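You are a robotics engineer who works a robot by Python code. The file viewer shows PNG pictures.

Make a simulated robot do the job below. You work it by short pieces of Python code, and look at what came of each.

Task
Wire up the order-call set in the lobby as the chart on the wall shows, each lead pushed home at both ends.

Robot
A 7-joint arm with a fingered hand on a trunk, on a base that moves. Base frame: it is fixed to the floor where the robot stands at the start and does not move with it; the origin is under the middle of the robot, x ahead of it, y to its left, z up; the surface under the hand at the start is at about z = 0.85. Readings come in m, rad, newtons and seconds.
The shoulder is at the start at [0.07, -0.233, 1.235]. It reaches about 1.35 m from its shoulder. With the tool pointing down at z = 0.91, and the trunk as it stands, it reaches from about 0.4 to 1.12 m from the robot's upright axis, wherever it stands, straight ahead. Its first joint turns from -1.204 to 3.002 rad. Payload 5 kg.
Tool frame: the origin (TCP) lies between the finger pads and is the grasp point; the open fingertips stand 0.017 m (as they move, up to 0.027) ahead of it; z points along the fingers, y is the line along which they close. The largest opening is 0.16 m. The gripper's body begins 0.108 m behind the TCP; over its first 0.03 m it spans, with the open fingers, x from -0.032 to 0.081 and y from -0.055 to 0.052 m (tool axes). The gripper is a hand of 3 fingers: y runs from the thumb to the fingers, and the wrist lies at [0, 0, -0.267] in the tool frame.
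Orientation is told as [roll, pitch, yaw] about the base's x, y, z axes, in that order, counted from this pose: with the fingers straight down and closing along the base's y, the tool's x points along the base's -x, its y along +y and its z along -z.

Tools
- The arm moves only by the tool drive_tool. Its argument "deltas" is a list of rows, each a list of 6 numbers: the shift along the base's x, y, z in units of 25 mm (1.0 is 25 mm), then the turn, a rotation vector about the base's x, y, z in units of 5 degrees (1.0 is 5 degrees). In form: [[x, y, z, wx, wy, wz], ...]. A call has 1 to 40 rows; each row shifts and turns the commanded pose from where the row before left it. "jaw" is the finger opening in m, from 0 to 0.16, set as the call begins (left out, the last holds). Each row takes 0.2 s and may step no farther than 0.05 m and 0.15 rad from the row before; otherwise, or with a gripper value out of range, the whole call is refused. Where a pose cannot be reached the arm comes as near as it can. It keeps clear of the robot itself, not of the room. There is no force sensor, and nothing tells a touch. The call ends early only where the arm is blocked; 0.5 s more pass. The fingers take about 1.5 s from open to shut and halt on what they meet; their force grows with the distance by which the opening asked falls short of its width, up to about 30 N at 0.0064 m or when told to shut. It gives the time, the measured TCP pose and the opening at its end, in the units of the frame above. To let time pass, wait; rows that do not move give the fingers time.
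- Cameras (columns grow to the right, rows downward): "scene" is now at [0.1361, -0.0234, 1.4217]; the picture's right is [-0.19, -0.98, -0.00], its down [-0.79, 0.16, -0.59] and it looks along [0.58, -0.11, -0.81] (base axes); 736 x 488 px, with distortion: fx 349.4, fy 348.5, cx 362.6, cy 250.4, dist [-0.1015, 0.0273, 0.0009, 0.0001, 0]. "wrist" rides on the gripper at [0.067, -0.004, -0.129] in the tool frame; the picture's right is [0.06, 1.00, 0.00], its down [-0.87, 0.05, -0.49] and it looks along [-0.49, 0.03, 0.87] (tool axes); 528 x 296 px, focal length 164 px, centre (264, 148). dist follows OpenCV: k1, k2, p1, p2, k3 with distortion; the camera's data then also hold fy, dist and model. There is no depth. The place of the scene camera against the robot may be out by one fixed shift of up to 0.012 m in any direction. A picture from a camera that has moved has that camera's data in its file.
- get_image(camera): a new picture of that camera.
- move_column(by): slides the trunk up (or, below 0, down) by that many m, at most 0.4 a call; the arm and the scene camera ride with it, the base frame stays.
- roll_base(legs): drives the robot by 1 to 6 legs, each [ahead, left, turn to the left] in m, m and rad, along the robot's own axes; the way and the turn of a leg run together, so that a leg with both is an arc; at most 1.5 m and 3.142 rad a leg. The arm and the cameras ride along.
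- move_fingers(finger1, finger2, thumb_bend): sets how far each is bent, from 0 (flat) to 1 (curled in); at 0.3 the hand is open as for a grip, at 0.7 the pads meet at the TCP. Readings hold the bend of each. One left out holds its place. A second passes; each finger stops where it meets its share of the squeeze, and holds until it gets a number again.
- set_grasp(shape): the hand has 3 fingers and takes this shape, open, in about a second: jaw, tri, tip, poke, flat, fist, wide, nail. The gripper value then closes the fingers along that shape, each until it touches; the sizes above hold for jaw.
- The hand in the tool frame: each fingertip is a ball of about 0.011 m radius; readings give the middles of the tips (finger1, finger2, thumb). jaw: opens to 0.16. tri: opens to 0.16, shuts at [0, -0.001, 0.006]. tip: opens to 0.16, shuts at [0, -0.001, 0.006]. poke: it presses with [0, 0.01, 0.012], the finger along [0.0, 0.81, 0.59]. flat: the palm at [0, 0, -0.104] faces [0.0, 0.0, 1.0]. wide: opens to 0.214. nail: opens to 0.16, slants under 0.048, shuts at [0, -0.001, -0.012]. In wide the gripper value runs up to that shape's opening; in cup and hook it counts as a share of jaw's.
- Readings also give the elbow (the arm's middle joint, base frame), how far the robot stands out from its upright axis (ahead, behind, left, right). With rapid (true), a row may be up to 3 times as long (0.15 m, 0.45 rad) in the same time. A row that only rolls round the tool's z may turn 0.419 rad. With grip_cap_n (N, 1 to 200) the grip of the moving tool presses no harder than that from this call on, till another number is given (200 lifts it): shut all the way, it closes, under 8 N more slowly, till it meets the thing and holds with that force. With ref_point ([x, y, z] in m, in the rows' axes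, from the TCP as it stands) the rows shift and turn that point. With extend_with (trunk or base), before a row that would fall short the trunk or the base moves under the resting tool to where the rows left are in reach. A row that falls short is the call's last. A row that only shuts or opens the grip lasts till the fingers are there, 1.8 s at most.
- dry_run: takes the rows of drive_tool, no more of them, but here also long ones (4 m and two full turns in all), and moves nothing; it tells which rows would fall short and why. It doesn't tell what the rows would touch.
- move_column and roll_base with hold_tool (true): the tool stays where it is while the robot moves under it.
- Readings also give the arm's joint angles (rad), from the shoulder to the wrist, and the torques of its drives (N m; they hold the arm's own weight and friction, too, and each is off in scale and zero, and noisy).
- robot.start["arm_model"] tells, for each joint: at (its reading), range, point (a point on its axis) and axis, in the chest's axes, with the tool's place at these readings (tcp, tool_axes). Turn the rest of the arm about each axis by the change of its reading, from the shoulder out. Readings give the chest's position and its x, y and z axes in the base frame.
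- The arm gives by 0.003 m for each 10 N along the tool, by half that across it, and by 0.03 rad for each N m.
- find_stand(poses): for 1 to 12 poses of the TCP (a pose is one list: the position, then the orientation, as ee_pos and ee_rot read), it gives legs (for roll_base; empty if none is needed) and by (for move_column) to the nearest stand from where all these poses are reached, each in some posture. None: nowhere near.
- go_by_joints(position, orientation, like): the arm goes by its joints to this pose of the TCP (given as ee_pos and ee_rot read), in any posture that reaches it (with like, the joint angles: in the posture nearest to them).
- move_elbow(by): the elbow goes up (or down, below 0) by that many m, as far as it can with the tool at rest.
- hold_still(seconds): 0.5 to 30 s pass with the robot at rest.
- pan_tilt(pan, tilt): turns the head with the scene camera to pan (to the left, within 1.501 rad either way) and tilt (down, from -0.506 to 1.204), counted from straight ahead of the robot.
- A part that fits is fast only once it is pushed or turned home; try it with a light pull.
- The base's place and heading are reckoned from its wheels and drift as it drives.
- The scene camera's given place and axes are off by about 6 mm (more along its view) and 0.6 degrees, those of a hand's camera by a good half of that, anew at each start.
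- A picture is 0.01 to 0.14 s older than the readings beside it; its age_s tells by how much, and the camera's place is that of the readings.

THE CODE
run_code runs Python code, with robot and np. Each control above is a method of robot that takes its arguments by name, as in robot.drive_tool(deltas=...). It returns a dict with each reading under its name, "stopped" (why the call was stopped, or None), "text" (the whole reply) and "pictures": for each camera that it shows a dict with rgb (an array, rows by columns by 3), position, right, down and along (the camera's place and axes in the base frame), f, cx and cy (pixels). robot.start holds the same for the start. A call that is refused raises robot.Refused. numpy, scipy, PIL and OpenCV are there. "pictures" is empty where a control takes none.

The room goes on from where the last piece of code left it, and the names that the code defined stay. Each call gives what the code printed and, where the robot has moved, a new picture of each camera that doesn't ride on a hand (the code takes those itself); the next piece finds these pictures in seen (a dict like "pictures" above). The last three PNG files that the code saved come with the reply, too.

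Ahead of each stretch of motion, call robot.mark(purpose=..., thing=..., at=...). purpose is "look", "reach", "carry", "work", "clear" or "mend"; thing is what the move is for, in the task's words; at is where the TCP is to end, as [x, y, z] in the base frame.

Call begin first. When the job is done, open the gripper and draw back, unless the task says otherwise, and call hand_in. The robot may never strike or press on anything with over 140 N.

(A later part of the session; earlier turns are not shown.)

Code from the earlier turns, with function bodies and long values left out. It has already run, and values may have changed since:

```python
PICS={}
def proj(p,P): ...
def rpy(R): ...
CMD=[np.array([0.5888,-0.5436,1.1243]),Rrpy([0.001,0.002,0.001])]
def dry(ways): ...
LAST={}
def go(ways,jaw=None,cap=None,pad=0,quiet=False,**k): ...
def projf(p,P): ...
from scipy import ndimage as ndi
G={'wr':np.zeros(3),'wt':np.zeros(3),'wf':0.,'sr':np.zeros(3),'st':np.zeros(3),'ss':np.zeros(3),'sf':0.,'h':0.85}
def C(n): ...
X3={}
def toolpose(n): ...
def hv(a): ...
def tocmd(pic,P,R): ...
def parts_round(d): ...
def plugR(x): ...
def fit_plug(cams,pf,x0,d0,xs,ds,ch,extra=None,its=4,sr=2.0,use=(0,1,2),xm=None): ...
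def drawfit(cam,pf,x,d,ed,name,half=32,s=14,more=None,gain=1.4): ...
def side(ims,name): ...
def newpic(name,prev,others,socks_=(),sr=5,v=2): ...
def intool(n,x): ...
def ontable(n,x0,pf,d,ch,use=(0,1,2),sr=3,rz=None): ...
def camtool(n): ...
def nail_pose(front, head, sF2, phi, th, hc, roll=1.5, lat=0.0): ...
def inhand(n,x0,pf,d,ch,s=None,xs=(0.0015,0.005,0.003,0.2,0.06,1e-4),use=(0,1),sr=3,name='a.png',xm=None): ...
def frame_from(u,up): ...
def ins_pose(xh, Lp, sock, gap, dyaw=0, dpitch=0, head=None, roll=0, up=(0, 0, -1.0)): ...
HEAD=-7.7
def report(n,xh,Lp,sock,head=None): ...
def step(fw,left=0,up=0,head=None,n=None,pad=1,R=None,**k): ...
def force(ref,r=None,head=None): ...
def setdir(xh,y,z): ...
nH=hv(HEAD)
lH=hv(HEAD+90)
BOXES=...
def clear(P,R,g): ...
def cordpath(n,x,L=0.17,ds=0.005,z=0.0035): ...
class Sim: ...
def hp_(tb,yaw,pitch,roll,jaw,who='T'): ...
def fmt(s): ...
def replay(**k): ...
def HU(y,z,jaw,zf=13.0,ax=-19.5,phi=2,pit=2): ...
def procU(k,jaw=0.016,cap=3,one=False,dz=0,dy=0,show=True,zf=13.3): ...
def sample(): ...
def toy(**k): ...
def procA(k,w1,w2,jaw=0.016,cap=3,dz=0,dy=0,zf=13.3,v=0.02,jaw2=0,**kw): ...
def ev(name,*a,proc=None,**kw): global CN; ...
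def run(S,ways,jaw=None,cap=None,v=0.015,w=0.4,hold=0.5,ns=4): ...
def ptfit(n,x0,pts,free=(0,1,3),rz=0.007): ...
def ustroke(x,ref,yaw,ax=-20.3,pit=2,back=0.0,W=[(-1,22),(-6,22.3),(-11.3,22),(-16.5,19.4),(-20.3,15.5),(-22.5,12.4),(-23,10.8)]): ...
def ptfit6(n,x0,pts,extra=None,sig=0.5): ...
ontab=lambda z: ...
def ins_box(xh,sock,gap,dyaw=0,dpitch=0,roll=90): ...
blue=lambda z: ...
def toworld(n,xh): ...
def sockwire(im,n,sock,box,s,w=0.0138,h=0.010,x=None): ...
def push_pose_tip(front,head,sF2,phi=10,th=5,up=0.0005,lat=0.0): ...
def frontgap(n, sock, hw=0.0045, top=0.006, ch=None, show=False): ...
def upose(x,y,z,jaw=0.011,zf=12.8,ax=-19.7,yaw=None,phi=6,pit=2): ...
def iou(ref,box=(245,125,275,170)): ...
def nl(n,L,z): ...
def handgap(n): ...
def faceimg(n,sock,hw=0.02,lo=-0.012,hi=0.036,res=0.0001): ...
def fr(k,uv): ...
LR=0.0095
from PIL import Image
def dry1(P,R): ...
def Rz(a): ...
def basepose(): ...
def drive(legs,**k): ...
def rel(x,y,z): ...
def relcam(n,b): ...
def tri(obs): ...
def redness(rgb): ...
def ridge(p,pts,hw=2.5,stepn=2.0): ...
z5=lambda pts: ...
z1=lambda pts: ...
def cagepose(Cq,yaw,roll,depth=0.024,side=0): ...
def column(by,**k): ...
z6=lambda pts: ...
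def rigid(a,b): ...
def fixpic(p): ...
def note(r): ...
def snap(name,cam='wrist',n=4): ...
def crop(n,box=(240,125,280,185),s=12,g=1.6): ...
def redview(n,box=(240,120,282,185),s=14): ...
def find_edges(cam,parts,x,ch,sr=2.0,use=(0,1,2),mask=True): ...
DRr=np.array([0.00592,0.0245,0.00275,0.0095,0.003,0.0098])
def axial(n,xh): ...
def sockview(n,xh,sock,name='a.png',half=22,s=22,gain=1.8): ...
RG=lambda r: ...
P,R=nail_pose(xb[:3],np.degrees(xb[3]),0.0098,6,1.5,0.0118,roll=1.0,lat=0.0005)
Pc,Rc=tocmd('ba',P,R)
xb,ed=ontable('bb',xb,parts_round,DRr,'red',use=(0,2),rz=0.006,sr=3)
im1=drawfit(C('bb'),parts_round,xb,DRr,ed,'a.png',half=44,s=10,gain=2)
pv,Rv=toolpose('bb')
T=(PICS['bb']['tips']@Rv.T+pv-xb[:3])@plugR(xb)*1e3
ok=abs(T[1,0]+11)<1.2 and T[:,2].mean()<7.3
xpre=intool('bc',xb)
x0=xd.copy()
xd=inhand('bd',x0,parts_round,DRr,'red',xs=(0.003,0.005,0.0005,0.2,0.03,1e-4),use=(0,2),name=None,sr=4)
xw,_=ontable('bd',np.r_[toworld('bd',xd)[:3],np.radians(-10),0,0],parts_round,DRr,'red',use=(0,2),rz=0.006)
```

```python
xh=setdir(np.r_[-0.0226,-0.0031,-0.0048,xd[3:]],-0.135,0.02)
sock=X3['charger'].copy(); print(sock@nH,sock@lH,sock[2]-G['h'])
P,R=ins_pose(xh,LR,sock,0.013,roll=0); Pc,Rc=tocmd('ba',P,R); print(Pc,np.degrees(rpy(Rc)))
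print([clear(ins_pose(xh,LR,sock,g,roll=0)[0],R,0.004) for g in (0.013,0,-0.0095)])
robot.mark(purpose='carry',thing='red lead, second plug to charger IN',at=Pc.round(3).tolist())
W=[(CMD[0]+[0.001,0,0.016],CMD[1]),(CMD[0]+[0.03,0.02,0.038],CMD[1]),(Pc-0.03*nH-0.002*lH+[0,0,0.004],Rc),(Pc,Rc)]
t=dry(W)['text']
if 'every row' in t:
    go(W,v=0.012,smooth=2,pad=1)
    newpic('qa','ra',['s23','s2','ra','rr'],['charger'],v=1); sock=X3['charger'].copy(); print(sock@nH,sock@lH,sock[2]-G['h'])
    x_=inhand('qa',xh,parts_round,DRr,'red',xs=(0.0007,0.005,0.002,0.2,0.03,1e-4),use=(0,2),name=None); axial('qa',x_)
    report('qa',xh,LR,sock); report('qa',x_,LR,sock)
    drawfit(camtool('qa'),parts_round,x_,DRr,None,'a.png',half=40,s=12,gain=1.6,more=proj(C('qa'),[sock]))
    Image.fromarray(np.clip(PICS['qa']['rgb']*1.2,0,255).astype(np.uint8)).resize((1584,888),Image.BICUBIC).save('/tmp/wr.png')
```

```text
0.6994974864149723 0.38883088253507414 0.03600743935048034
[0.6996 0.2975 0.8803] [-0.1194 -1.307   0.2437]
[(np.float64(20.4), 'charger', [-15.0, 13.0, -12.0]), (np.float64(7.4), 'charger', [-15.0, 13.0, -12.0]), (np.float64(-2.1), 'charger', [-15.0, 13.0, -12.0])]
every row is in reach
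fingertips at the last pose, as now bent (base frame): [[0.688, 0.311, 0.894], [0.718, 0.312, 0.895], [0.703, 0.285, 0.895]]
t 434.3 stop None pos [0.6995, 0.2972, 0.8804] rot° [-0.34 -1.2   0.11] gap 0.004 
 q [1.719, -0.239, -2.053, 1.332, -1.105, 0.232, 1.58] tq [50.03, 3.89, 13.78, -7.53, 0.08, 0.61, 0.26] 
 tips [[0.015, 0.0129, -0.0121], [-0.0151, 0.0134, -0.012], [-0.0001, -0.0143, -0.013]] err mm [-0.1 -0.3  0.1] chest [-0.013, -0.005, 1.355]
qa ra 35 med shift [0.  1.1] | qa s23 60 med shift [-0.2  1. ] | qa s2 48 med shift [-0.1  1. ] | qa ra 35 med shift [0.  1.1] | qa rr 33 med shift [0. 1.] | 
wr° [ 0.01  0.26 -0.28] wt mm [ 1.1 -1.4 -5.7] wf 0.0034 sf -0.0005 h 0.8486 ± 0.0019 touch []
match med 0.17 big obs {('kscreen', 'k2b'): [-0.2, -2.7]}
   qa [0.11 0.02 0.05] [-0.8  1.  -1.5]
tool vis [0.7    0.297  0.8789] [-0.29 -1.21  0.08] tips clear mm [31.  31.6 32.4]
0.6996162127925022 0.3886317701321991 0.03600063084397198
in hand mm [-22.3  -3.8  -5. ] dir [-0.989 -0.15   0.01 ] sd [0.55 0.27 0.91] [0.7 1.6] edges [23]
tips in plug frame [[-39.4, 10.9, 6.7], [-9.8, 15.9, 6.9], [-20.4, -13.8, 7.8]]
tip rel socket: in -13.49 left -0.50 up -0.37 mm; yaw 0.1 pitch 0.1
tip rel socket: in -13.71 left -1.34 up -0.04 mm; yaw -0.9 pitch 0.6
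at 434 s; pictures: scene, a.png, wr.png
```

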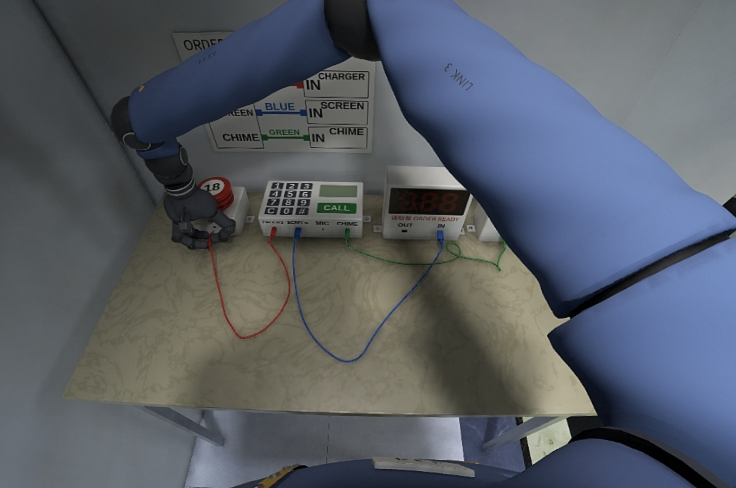

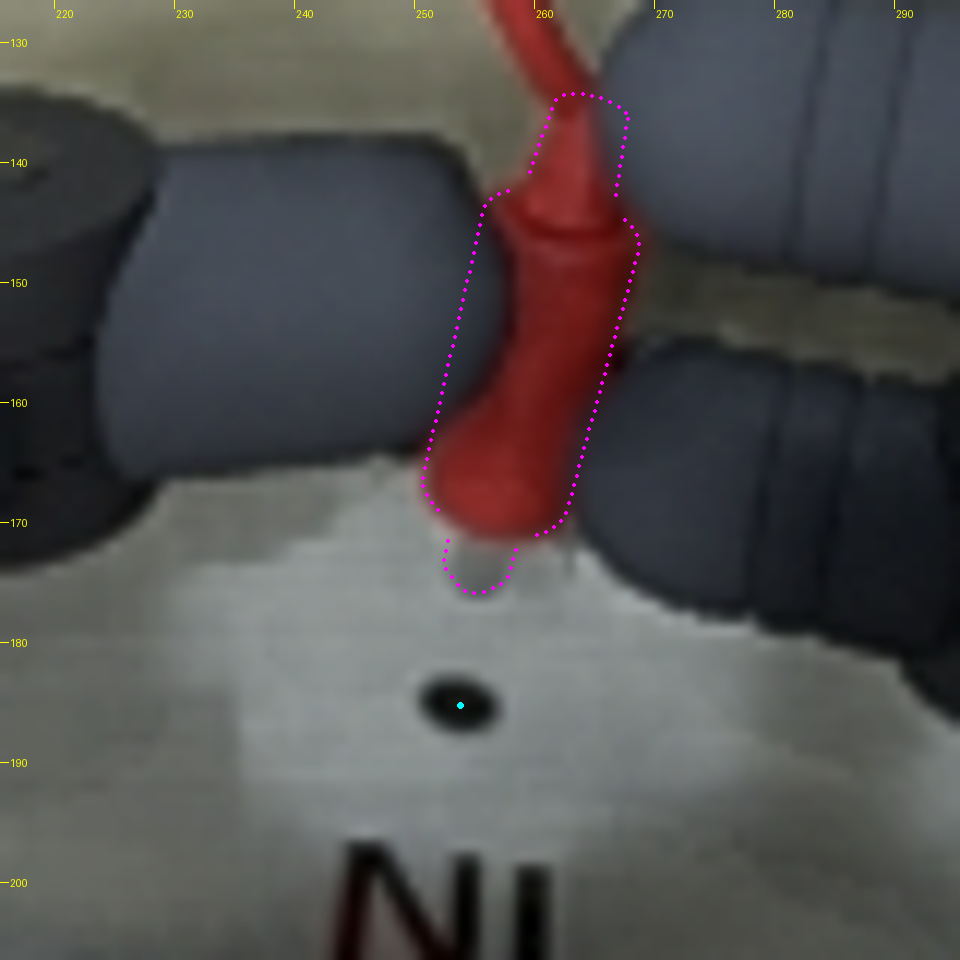

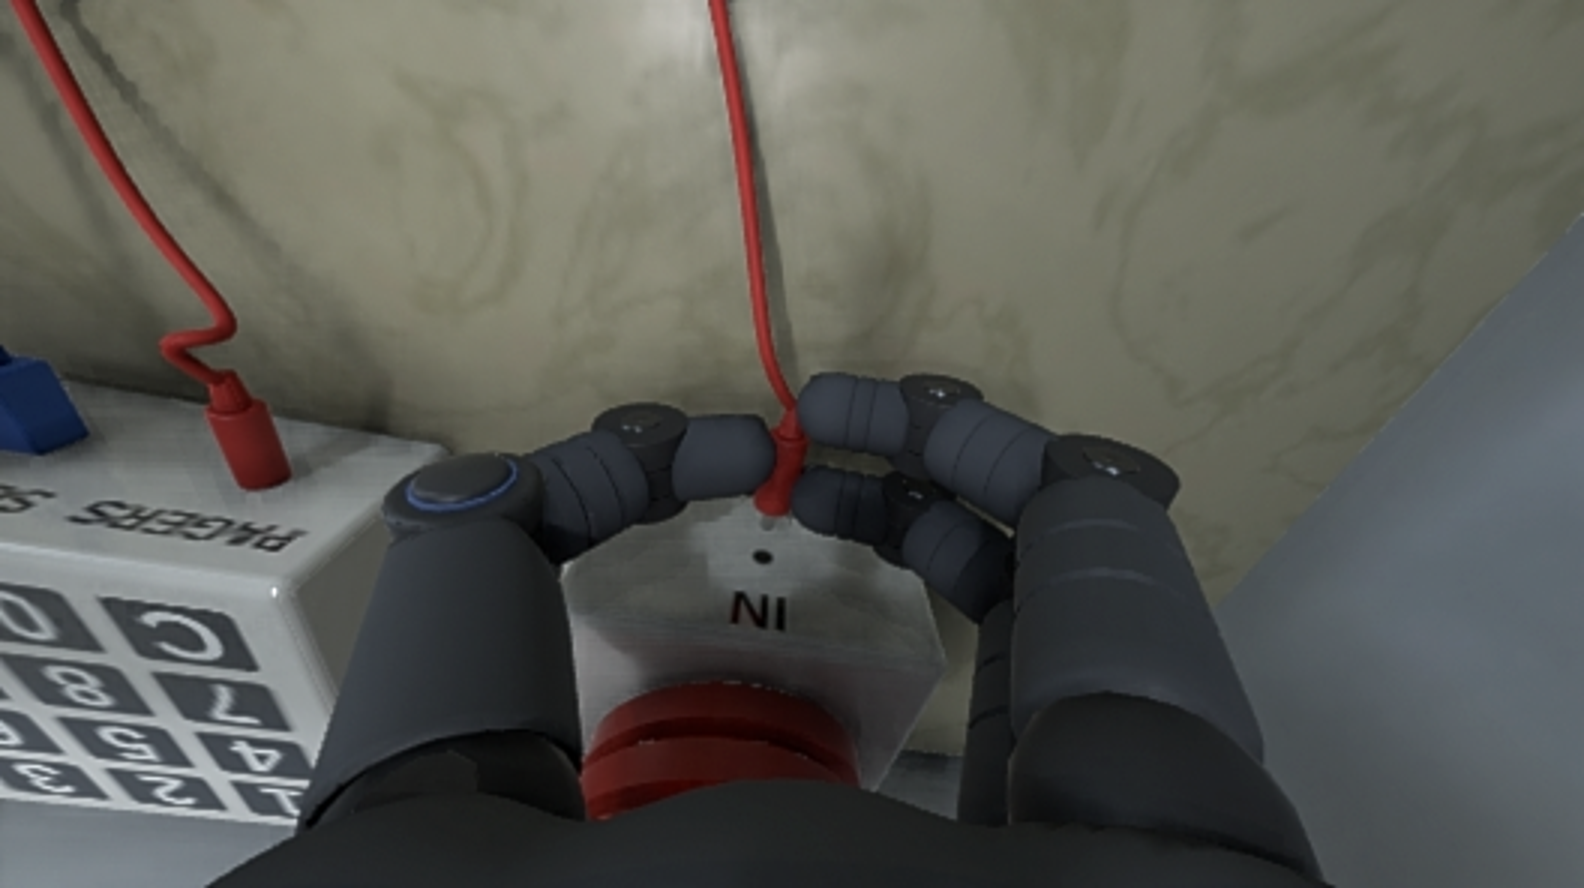

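```python
def profile(n,xt):
    c=camtool(n); F=frame_from(plugR(xt)[:,0],np.array([0,0,-1.])); ts=np.arange(-0.034,0.016,0.0001); rgb=PICS[n]['rgb'].astype(float)
    pr=np.mean([[ndi.map_coordinates(rgb[...,k],np.array(projf(c,xt[:3]+ts[:,None]*F[:,0]+l*F[:,1]+0.006*F[:,2]))[::-1],order=3) for k in range(3)] for l in(-0.0008,0,0.0008)],0)
    return ts*1e3,pr
import matplotlib; matplotlib.use('Agg'); import matplotlib.pyplot as plt
fig,ax=plt.subplots(2,1,figsize=(14,10))
xbb=intool('bb',xb)
for n,xt in (('bb',xbb),('bd',setdir(np.r_[-0.0225,-0.003,-0.0064,xd[3:]],-0.135,0.02)),('qa',setdir(x_,-0.15,0.02)),('rg',intool('rg',np.r_[0.6457,0.2479,G['h']+0.006,np.radians(-16.6),0,0])),('ph',setdir(np.r_[-0.0267,-0.0016,-0.0033,xd[3:]],-0.013,0.045))):
    t,pr=profile(n,xt); rg=pr[0]-pr[1]; g=np.gradient(rg); i=np.argmin(np.where(np.abs(t)<4,g,0)); t=t-t[i]
    ax[0].plot(t,pr[0],label=n); ax[1].plot(t,pr[2]-0.0*pr[1],label=n)
for a in ax: a.legend(); a.grid()
plt.savefig('/tmp/a.png',dpi=90)
```

```text
Traceback (most recent call last):
  File "code228", line 5, in <module>
    import matplotlib; matplotlib.use('Agg'); import matplotlib.pyplot as plt
    ^^^^^^^^^^^^^^^^^
ModuleNotFoundError: No module named 'matplotlib'
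at 434 s; pictures: none, as the robot has not moved
```

```python
def strip(n,xt,gain=2.0):
    c=camtool(n); F=frame_from(plugR(xt)[:,0],np.array([0,0,-1.])); rgb=PICS[n]['rgb'].astype(float)
    t,pr=profile(n,xt); g=np.gradient(pr[0]-pr[1]); i=np.argmin(np.where(np.abs(t)<4,g,0)); t0=t[i]/1e3
    ts=np.arange(-0.040,0.012,0.00005)+t0; ls=np.arange(-0.008,0.008,0.00005)
    P=xt[:3]+ts[:,None,None]*F[:,0]+ls[None,:,None]*F[:,1]+0.006*F[:,2]; uv=np.array(projf(c,P.reshape(-1,3)))[::-1]
    im=np.stack([ndi.map_coordinates(rgb[...,k],uv,order=3).reshape(len(ts),len(ls)) for k in range(3)],-1)
    im=np.clip(im*gain,0,255).astype(np.uint8)
    for m in range(0,len(ts),100): im[m,:25]=(255,255,0)
    w=(t-t[i]>-29)&(t-t[i]<-21); R_=pr[0]; 
    print(n,'front off %.1f'%(t0*1e3),'rear dark line %.2f'%((t-t[i])[w][np.argmin(R_[w])]),'rear rise %.2f'%((t-t[i])[w][np.argmax(np.gradient(R_)[w])]))
    return im
xbb=intool('bb',xb)
L_=(('bb',xbb),('bd',setdir(np.r_[-0.0225,-0.003,-0.0064,xd[3:]],-0.135,0.02)),('qa',setdir(x_,-0.15,0.02)),('rg',intool('rg',np.r_[0.6457,0.2479,G['h']+0.006,np.radians(-16.6),0,0])),('pg',setdir(np.r_[-0.0267,-0.0016,-0.0033,xd[3:]],-0.013,0.045)))
Image.fromarray(np.hstack([strip(*a) for a in L_])).save('/tmp/a.png')
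```

```text
bb front off 1.0 rear dark line -27.10 rear rise -26.20
bd front off 0.3 rear dark line -27.40 rear rise -26.50
qa front off 0.2 rear dark line -27.60 rear rise -27.00
rg front off 0.0 rear dark line -25.50 rear rise -24.50
pg front off 0.2 rear dark line -26.10 rear rise -25.00
at 434 s; pictures: a.png
```

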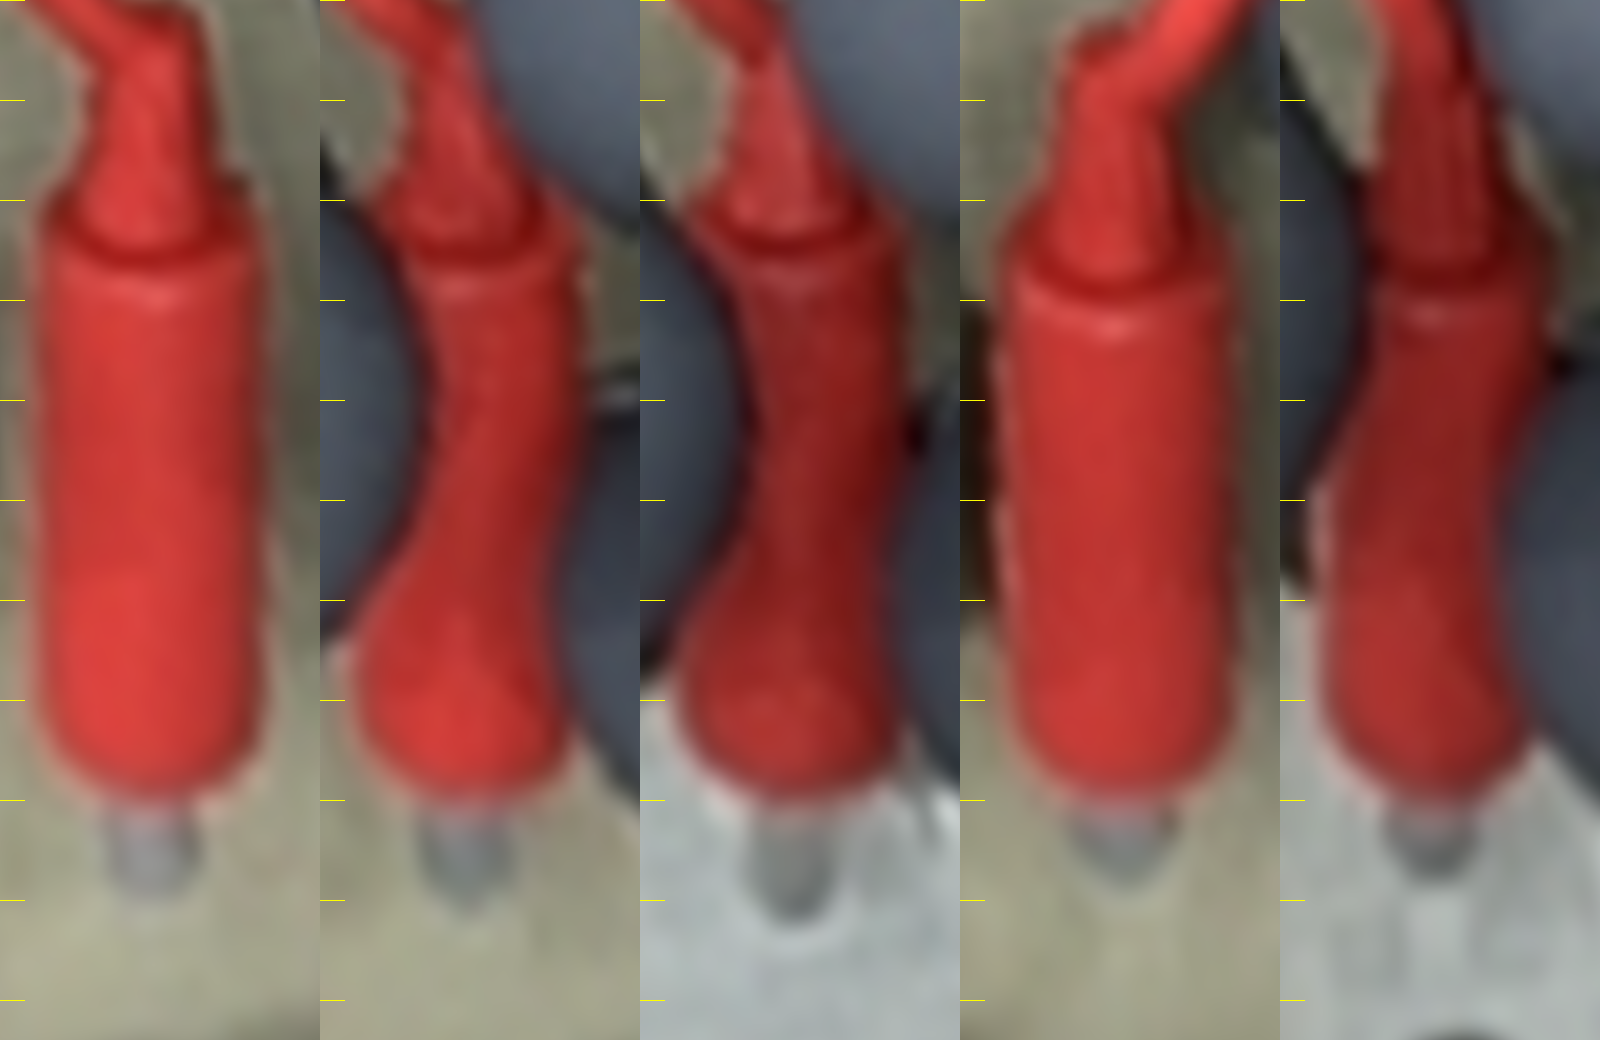

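```python
xpo=intool('po',np.r_[X3['pagers'],np.radians(HEAD),0,0])
im=[strip('po',xpo)]
xq=np.r_[X3['pagers'],np.radians(HEAD),0,0]
# B on the table, seen from several places: fit its pitch in space
x,_,ED,sd=fit_plug([C('ba'),C('bb'),C('s27')],parts_round,xb,DRr,[0.005]*3+[0.1,0.2,1e-4],[1e-5]*6,'red',use=(0,2),its=5); print('B',x[:3]-[0,0,G['h']],np.degrees(x[3:5]),np.degrees(sd[4]))
for n,x0 in (('ra',np.r_[0.5847,0.2471,G['h']+0.006,np.radians(-4),0,0]),('ra',np.r_[0.6257,0.253,G['h']+0.006,np.radians(-21),0,0]),('ba',xb),('pl',xq),('pn',xq)):
    im.append(strip(n,intool(n,x0)))
Image.fromarray(np.hstack(im)).save('/tmp/a.png')
```

```text
po front off 0.0 rear dark line -26.40 rear rise -25.60
B [0.5876 0.241  0.0065] [-8.6293  2.8682] 1.2441359299963406
ra front off 0.0 rear dark line -26.20 rear rise -25.60
ra front off 0.3 rear dark line -25.70 rear rise -25.00
ba front off 0.9 rear dark line -26.80 rear rise -26.00
pl front off -0.2 rear dark line -26.60 rear rise -25.70
pn front off -0.2 rear dark line -26.60 rear rise -25.80
at 434 s; pictures: a.png
```

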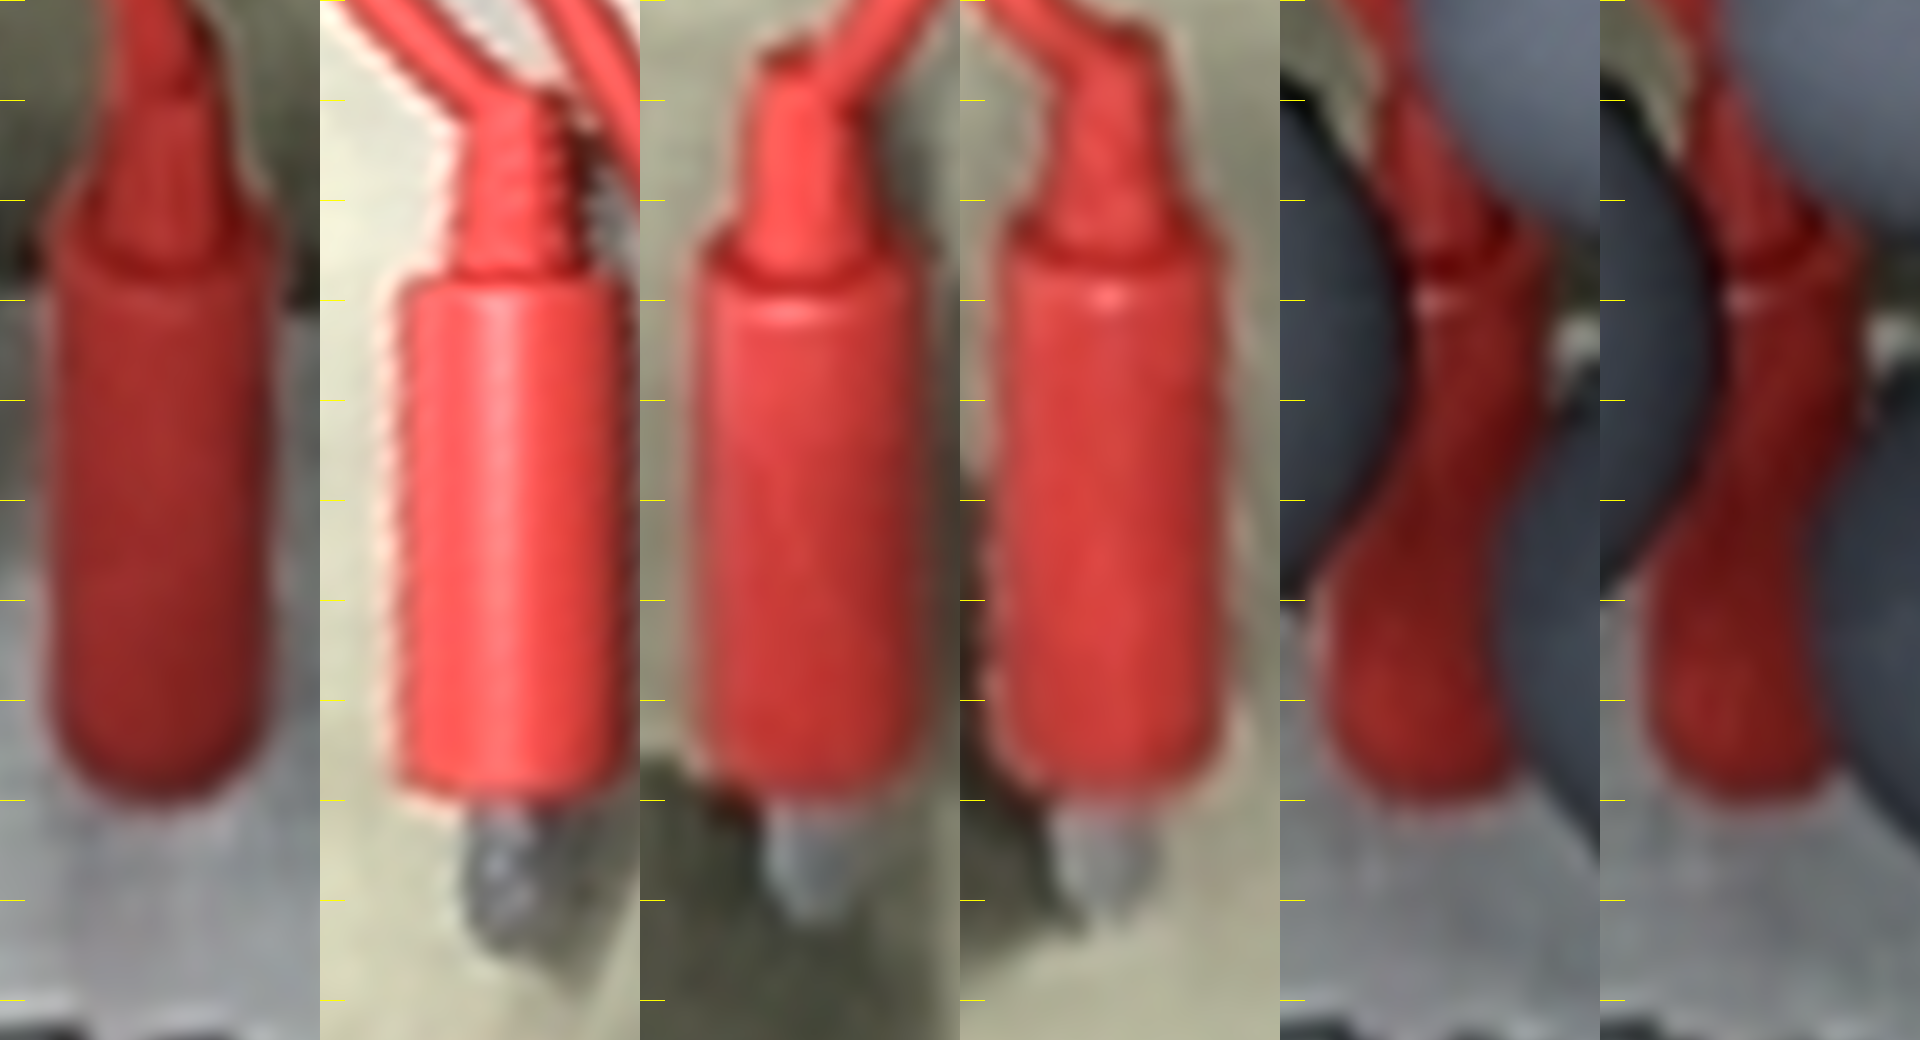

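```python
Image.fromarray(np.clip(PICS['qa']['rgb']*1.5,0,255).astype(np.uint8)).resize((1584,888),Image.BICUBIC).save('b.png')
sockview('qa',x_,sock)
report('qa',x_,LR,sock); report('qa',xh,LR,sock)
x2=setdir(x_,-0.145,-0.045); report('qa',x2,LR,sock); print(plugR(x2)[:,0])
print(BOXES,DRr)
```

```text
tip rel socket: in -13.71 left -1.34 up -0.04 mm; yaw -0.9 pitch 0.6
tip rel socket: in -13.49 left -0.50 up -0.37 mm; yaw 0.1 pitch 0.1
tip rel socket: in -13.73 left -1.28 up 0.48 mm; yaw -0.5 pitch 3.8
[-0.9886 -0.1434 -0.045 ]
{'keypad': (0.007, 0.264, 0.076), 'charger': (0.329, 0.447, 0.068), 'screen': (-0.241, -0.046, 0.188), 'chime': (-0.404, -0.299, 0.162), 'pagers': (0.345, 0.435, 0.13)} [0.0059 0.0245 0.0027 0.0095 0.003  0.0098]
at 434 s; pictures: b.png, a.png
```

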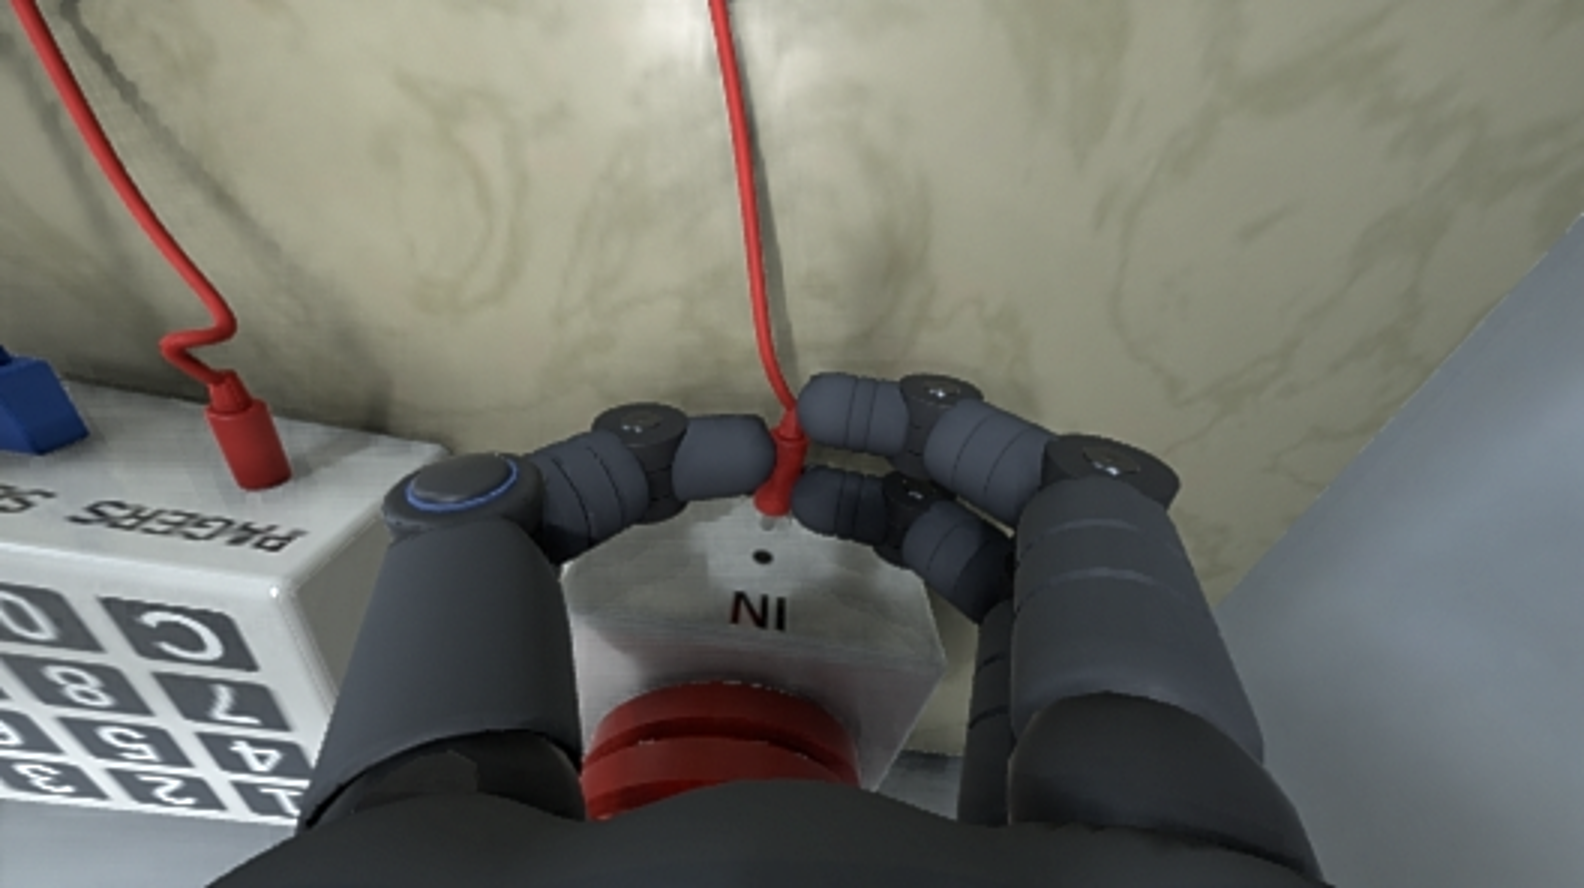

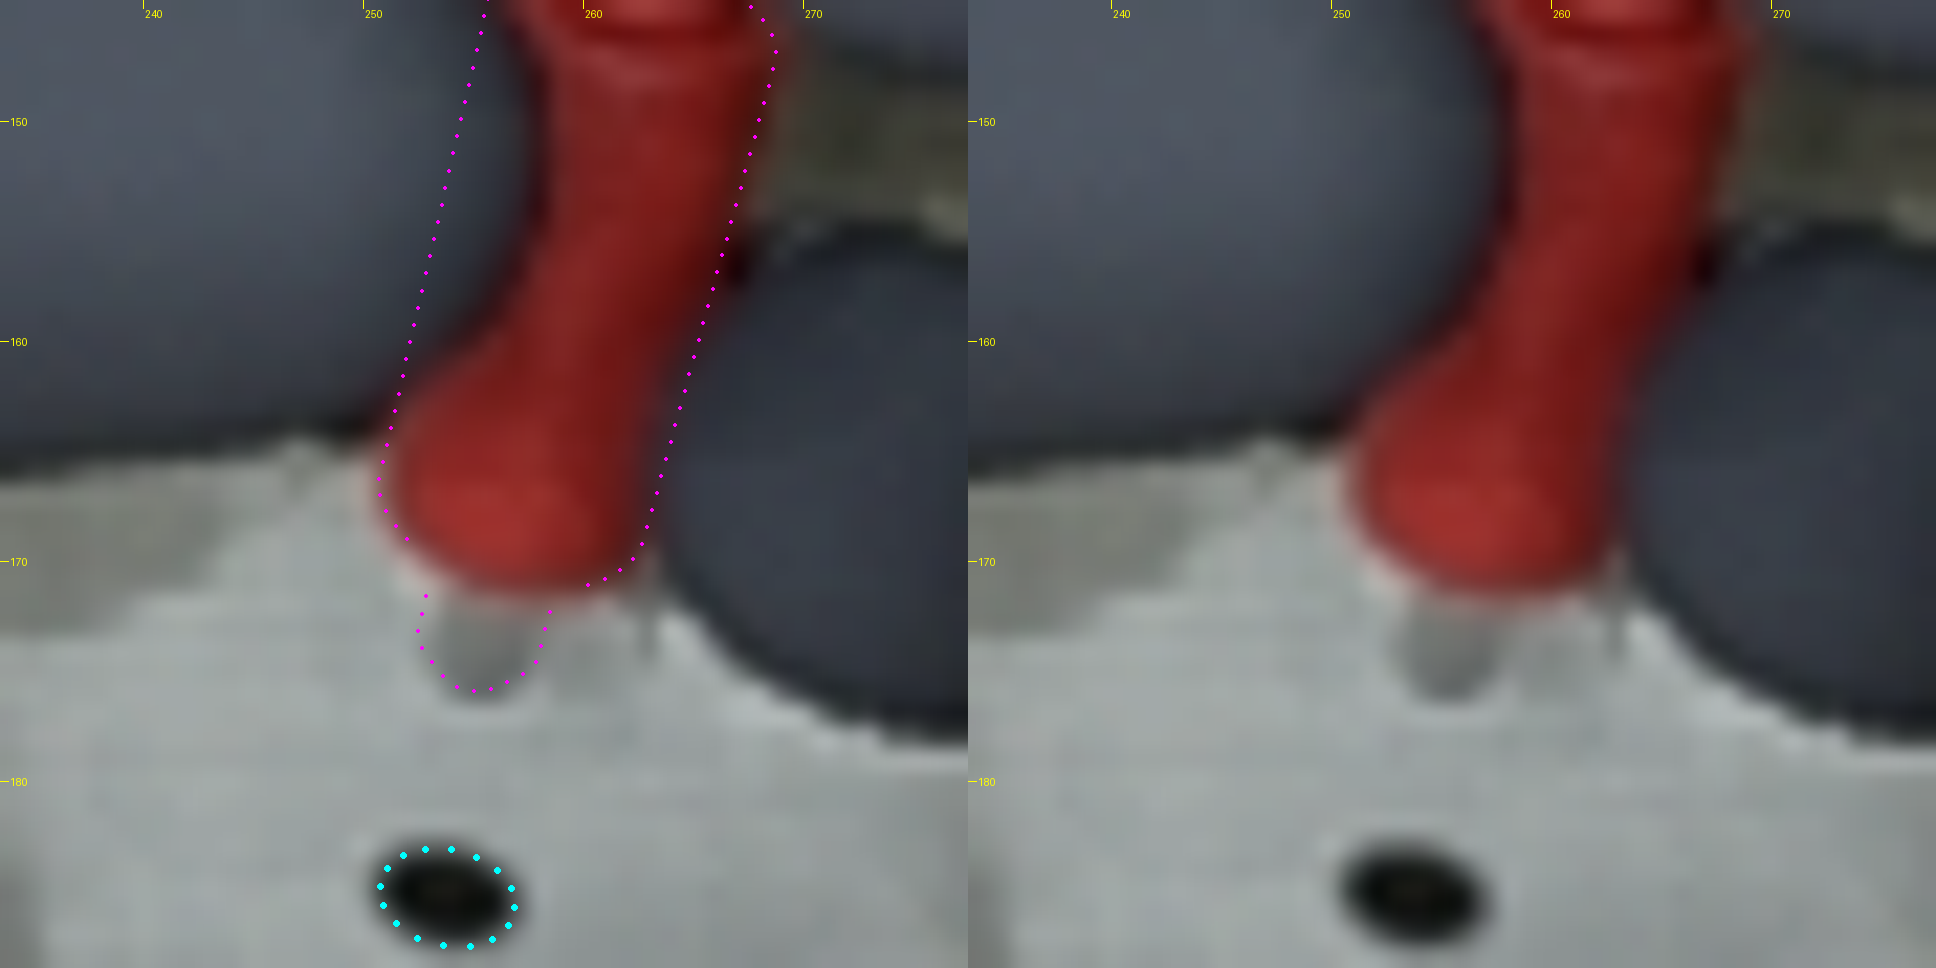

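```python
x2=setdir(x_,-0.145,-0.045); x2[2]=-0.0053; x2[1]=-0.0037
pv,Rv=toolpose('qa'); print(pv,np.degrees(rpy(Rv)))
for dp in (3.8,2.5,1.5,0.5,0):
  for gap in (0.002,-0.005,-0.0095):
    P,R=ins_pose(x2,LR,sock,gap,dpitch=dp)
    print(dp,gap,np.round(P,4),np.round(np.degrees(rpy(R)),1),clear(P,R,0.004))
```

```text
[0.7    0.297  0.8789] [-0.2934 -1.2105  0.083 ]
3.8 0.002 [0.7118 0.2964 0.8781] [-0.2 -1.2  0.6] (np.float64(9.2), 'charger', [-15.0, 13.0, -12.0])
3.8 -0.005 [0.7187 0.2955 0.8781] [-0.2 -1.2  0.6] (np.float64(2.2), 'charger', [-15.0, 13.0, -12.0])
3.8 -0.0095 [0.7232 0.2949 0.8781] [-0.2 -1.2  0.6] (np.float64(-2.3), 'charger', [-15.0, 13.0, -12.0])
2.5 0.002 [0.7117 0.2964 0.8789] [0.  0.1 0.6] (np.float64(9.1), 'charger', [-15.0, 13.0, -12.0])
2.5 -0.005 [0.7186 0.2955 0.8789] [0.  0.1 0.6] (np.float64(2.1), 'charger', [-15.0, 13.0, -12.0])
2.5 -0.0095 [0.723  0.2949 0.8789] [0.  0.1 0.6] (np.float64(-2.4), 'charger', [-15.0, 13.0, -12.0])
1.5 0.002 [0.7116 0.2964 0.8794] [0.2 1.1 0.6] (np.float64(9.0), 'charger', [-15.0, 13.0, -12.0])
1.5 -0.005 [0.7185 0.2955 0.8794] [0.2 1.1 0.6] (np.float64(2.0), 'charger', [-15.0, 13.0, -12.0])
1.5 -0.0095 [0.723  0.2949 0.8794] [0.2 1.1 0.6] (np.float64(-2.5), 'charger', [-15.0, 13.0, -12.0])
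0.5 0.002 [0.7115 0.2964 0.88  ] [0.3 2.1 0.6] (np.float64(8.8), 'charger', [-15.0, 13.0, -12.0])
0.5 -0.005 [0.7184 0.2955 0.88  ] [0.3 2.1 0.6] (np.float64(1.8), 'charger', [-15.0, 13.0, -12.0])
0.5 -0.0095 [0.7229 0.2949 0.88  ] [0.3 2.1 0.6] (np.float64(-2.7), 'charger', [-15.0, 13.0, -12.0])
0 0.002 [0.7114 0.2964 0.8803] [0.4 2.5 0.6] (np.float64(8.8), 'charger', [-15.0, 13.0, -12.0])
0 -0.005 [0.7184 0.2955 0.8803] [0.4 2.5 0.6] (np.float64(1.8), 'charger', [-15.0, 13.0, -12.0])
0 -0.0095 [0.7228 0.2949 0.8803] [0.4 2.5 0.6] (np.float64(-2.7), 'charger', [-15.0, 13.0, -12.0])
at 434 s; pictures: none, as the robot has not moved
```

```python
xh=x2.copy()
P,R=ins_pose(xh,LR,sock,0.002,dpitch=0.5); P[2]-=0.0003
Pc,Rc=tocmd('qa',P,R); print(Pc,np.degrees(rpy(Rc)))
robot.mark(purpose='work',thing='red lead into charger IN',at=[float(v) for v in Pc+0.0115*hv(HEAD)])
go([(Pc,Rc)],v=0.003,w=0.03,pad=1)
newpic('qb','qa',['s23','ra'],['charger'],v=0)
x_=inhand('qb',xh,parts_round,DRr,'red',xs=(0.0015,0.002,0.0005,0.05,0.005,1e-4),use=(0,2),name=None)
report('qb',xh,LR,sock);report('qb',x_,LR,sock); sockview('qb',x_,sock)
tq1=LAST['joint torques']; print(tq1)
```

```text
[0.711  0.2968 0.8812] [0.3653 2.0096 0.6499]
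t 435.8 stop None pos [0.712, 0.2958, 0.8813] rot° [0.11 2.18 0.57] gap 0.004 
 q [1.709, -0.239, -2.054, 1.264, -1.114, 0.311, 1.511] tq [50.98, 3.11, 15.66, -7.68, 0.04, 0.62, 0.18] 
 tips [[0.015, 0.0129, -0.0121], [-0.0151, 0.0134, -0.012], [-0.0001, -0.0143, -0.013]] err mm [ 1.  -1.   0.1] chest [-0.0129, -0.0051, 1.355]
qb qa 69 med shift [0.6 0.2] | qb s23 60 med shift [0.5 0.1] | qb ra 37 med shift [0.4 0.2] | 
tool vis [0.7122 0.2948 0.8801] [0.14 2.16 0.52] tips clear mm [33.3 32.1 33.6]
in hand mm [-22.2  -3.2  -5.3] dir [-0.989 -0.138 -0.045] sd [0.5  0.42 0.49] [0.9 0.3] edges [17]
tip rel socket: in -1.08 left -1.52 up 0.07 mm; yaw -0.0 pitch 0.4
tip rel socket: in -1.20 left -1.02 up 0.07 mm; yaw 0.3 pitch 0.4
[50.98, 3.11, 15.66, -7.68, 0.04, 0.62, 0.18]
at 436 s; pictures: scene, a.png
```

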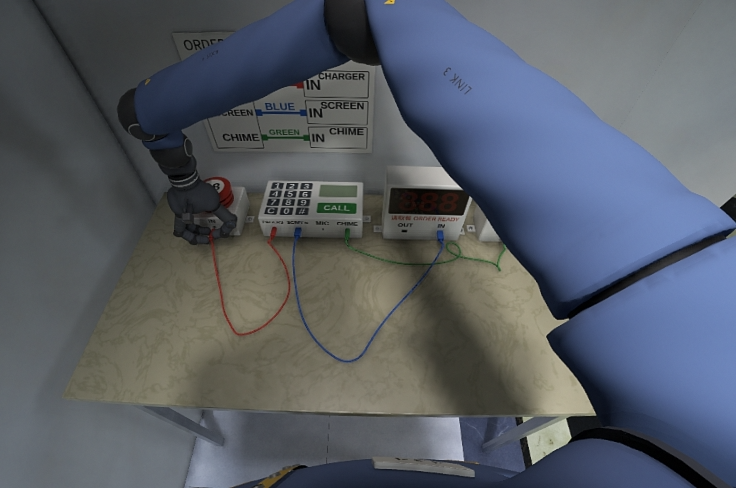

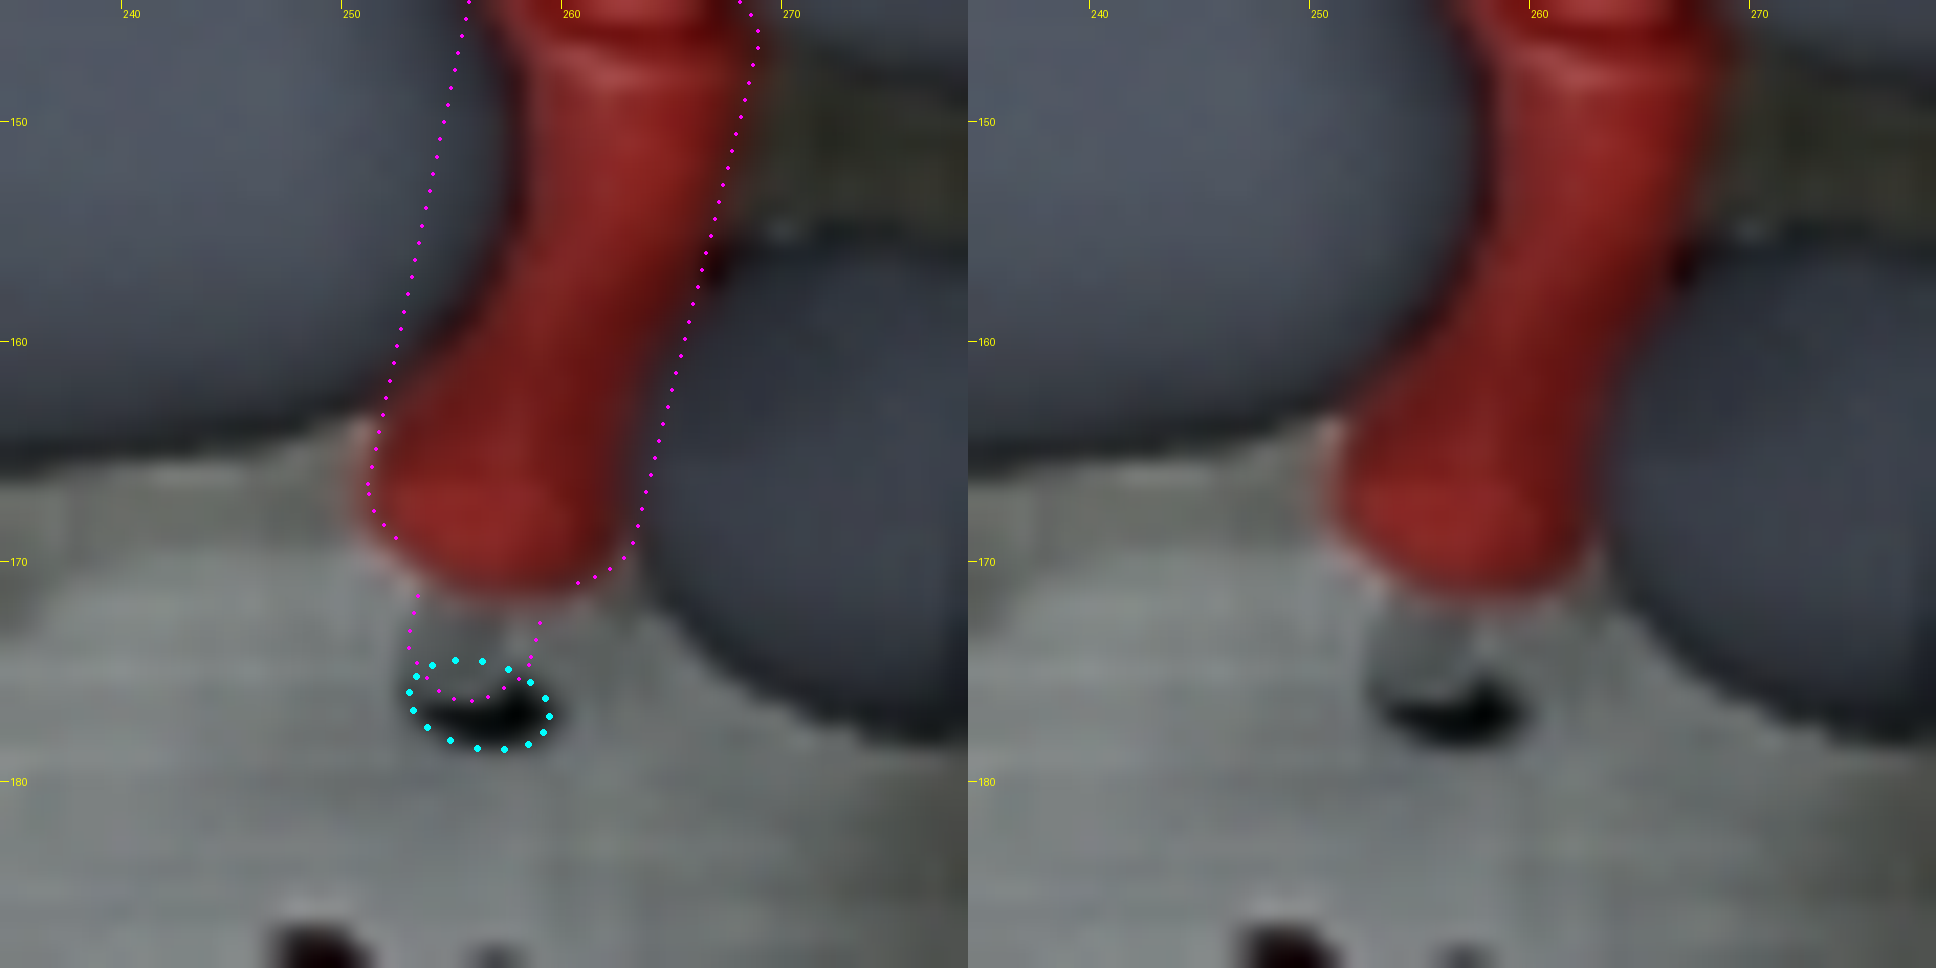

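```python
step(0.3,left=1.8,up=0,n=2)
newpic('qc','qb',['s23','qa'],[],v=0)
x_=inhand('qc',xh,parts_round,DRr,'red',xs=(0.0015,0.002,0.0005,0.05,0.005,1e-4),use=(0,2),name=None)
report('qc',xh,LR,sock);report('qc',x_,LR,sock); sockview('qc',xh,sock); force(tq1)
```

```text
t 436.5 stop None pos [0.7126, 0.2976, 0.8819] rot° [0.   2.35 0.63] gap 0.004 
 q [1.709, -0.244, -2.054, 1.257, -1.115, 0.314, 1.51] tq [49.67, 4.59, 14.49, -8.78, -0.04, 0.51, 0.24] 
 tips [[0.015, 0.0129, -0.0121], [-0.0151, 0.0134, -0.012], [-0.0001, -0.0143, -0.013]] err mm [ 1.  -0.9  0.7] chest [-0.0129, -0.005, 1.355]
qc qb 78 med shift [-0.5 -0.4] | qc s23 60 med shift [-0.8 -0.5] | qc qa 68 med shift [-0.6 -0.4] | 
tool vis [0.7125 0.2971 0.881 ] [0.14 2.25 0.5 ] tips clear mm [34.3 33.  34.5]
in hand mm [-21.8  -3.7  -5.4] dir [-0.987 -0.157 -0.045] sd [0.39 0.23 0.47] [0.6 0.3] edges [21]
tip rel socket: in -1.11 left 0.77 up 0.92 mm; yaw -0.0 pitch 0.3
tip rel socket: in -1.58 left 0.58 up 1.06 mm; yaw -0.9 pitch 0.3
hand pushes: forward 0.9 left -0.4 up -1.9 N
at 437 s; pictures: scene, a.png
```

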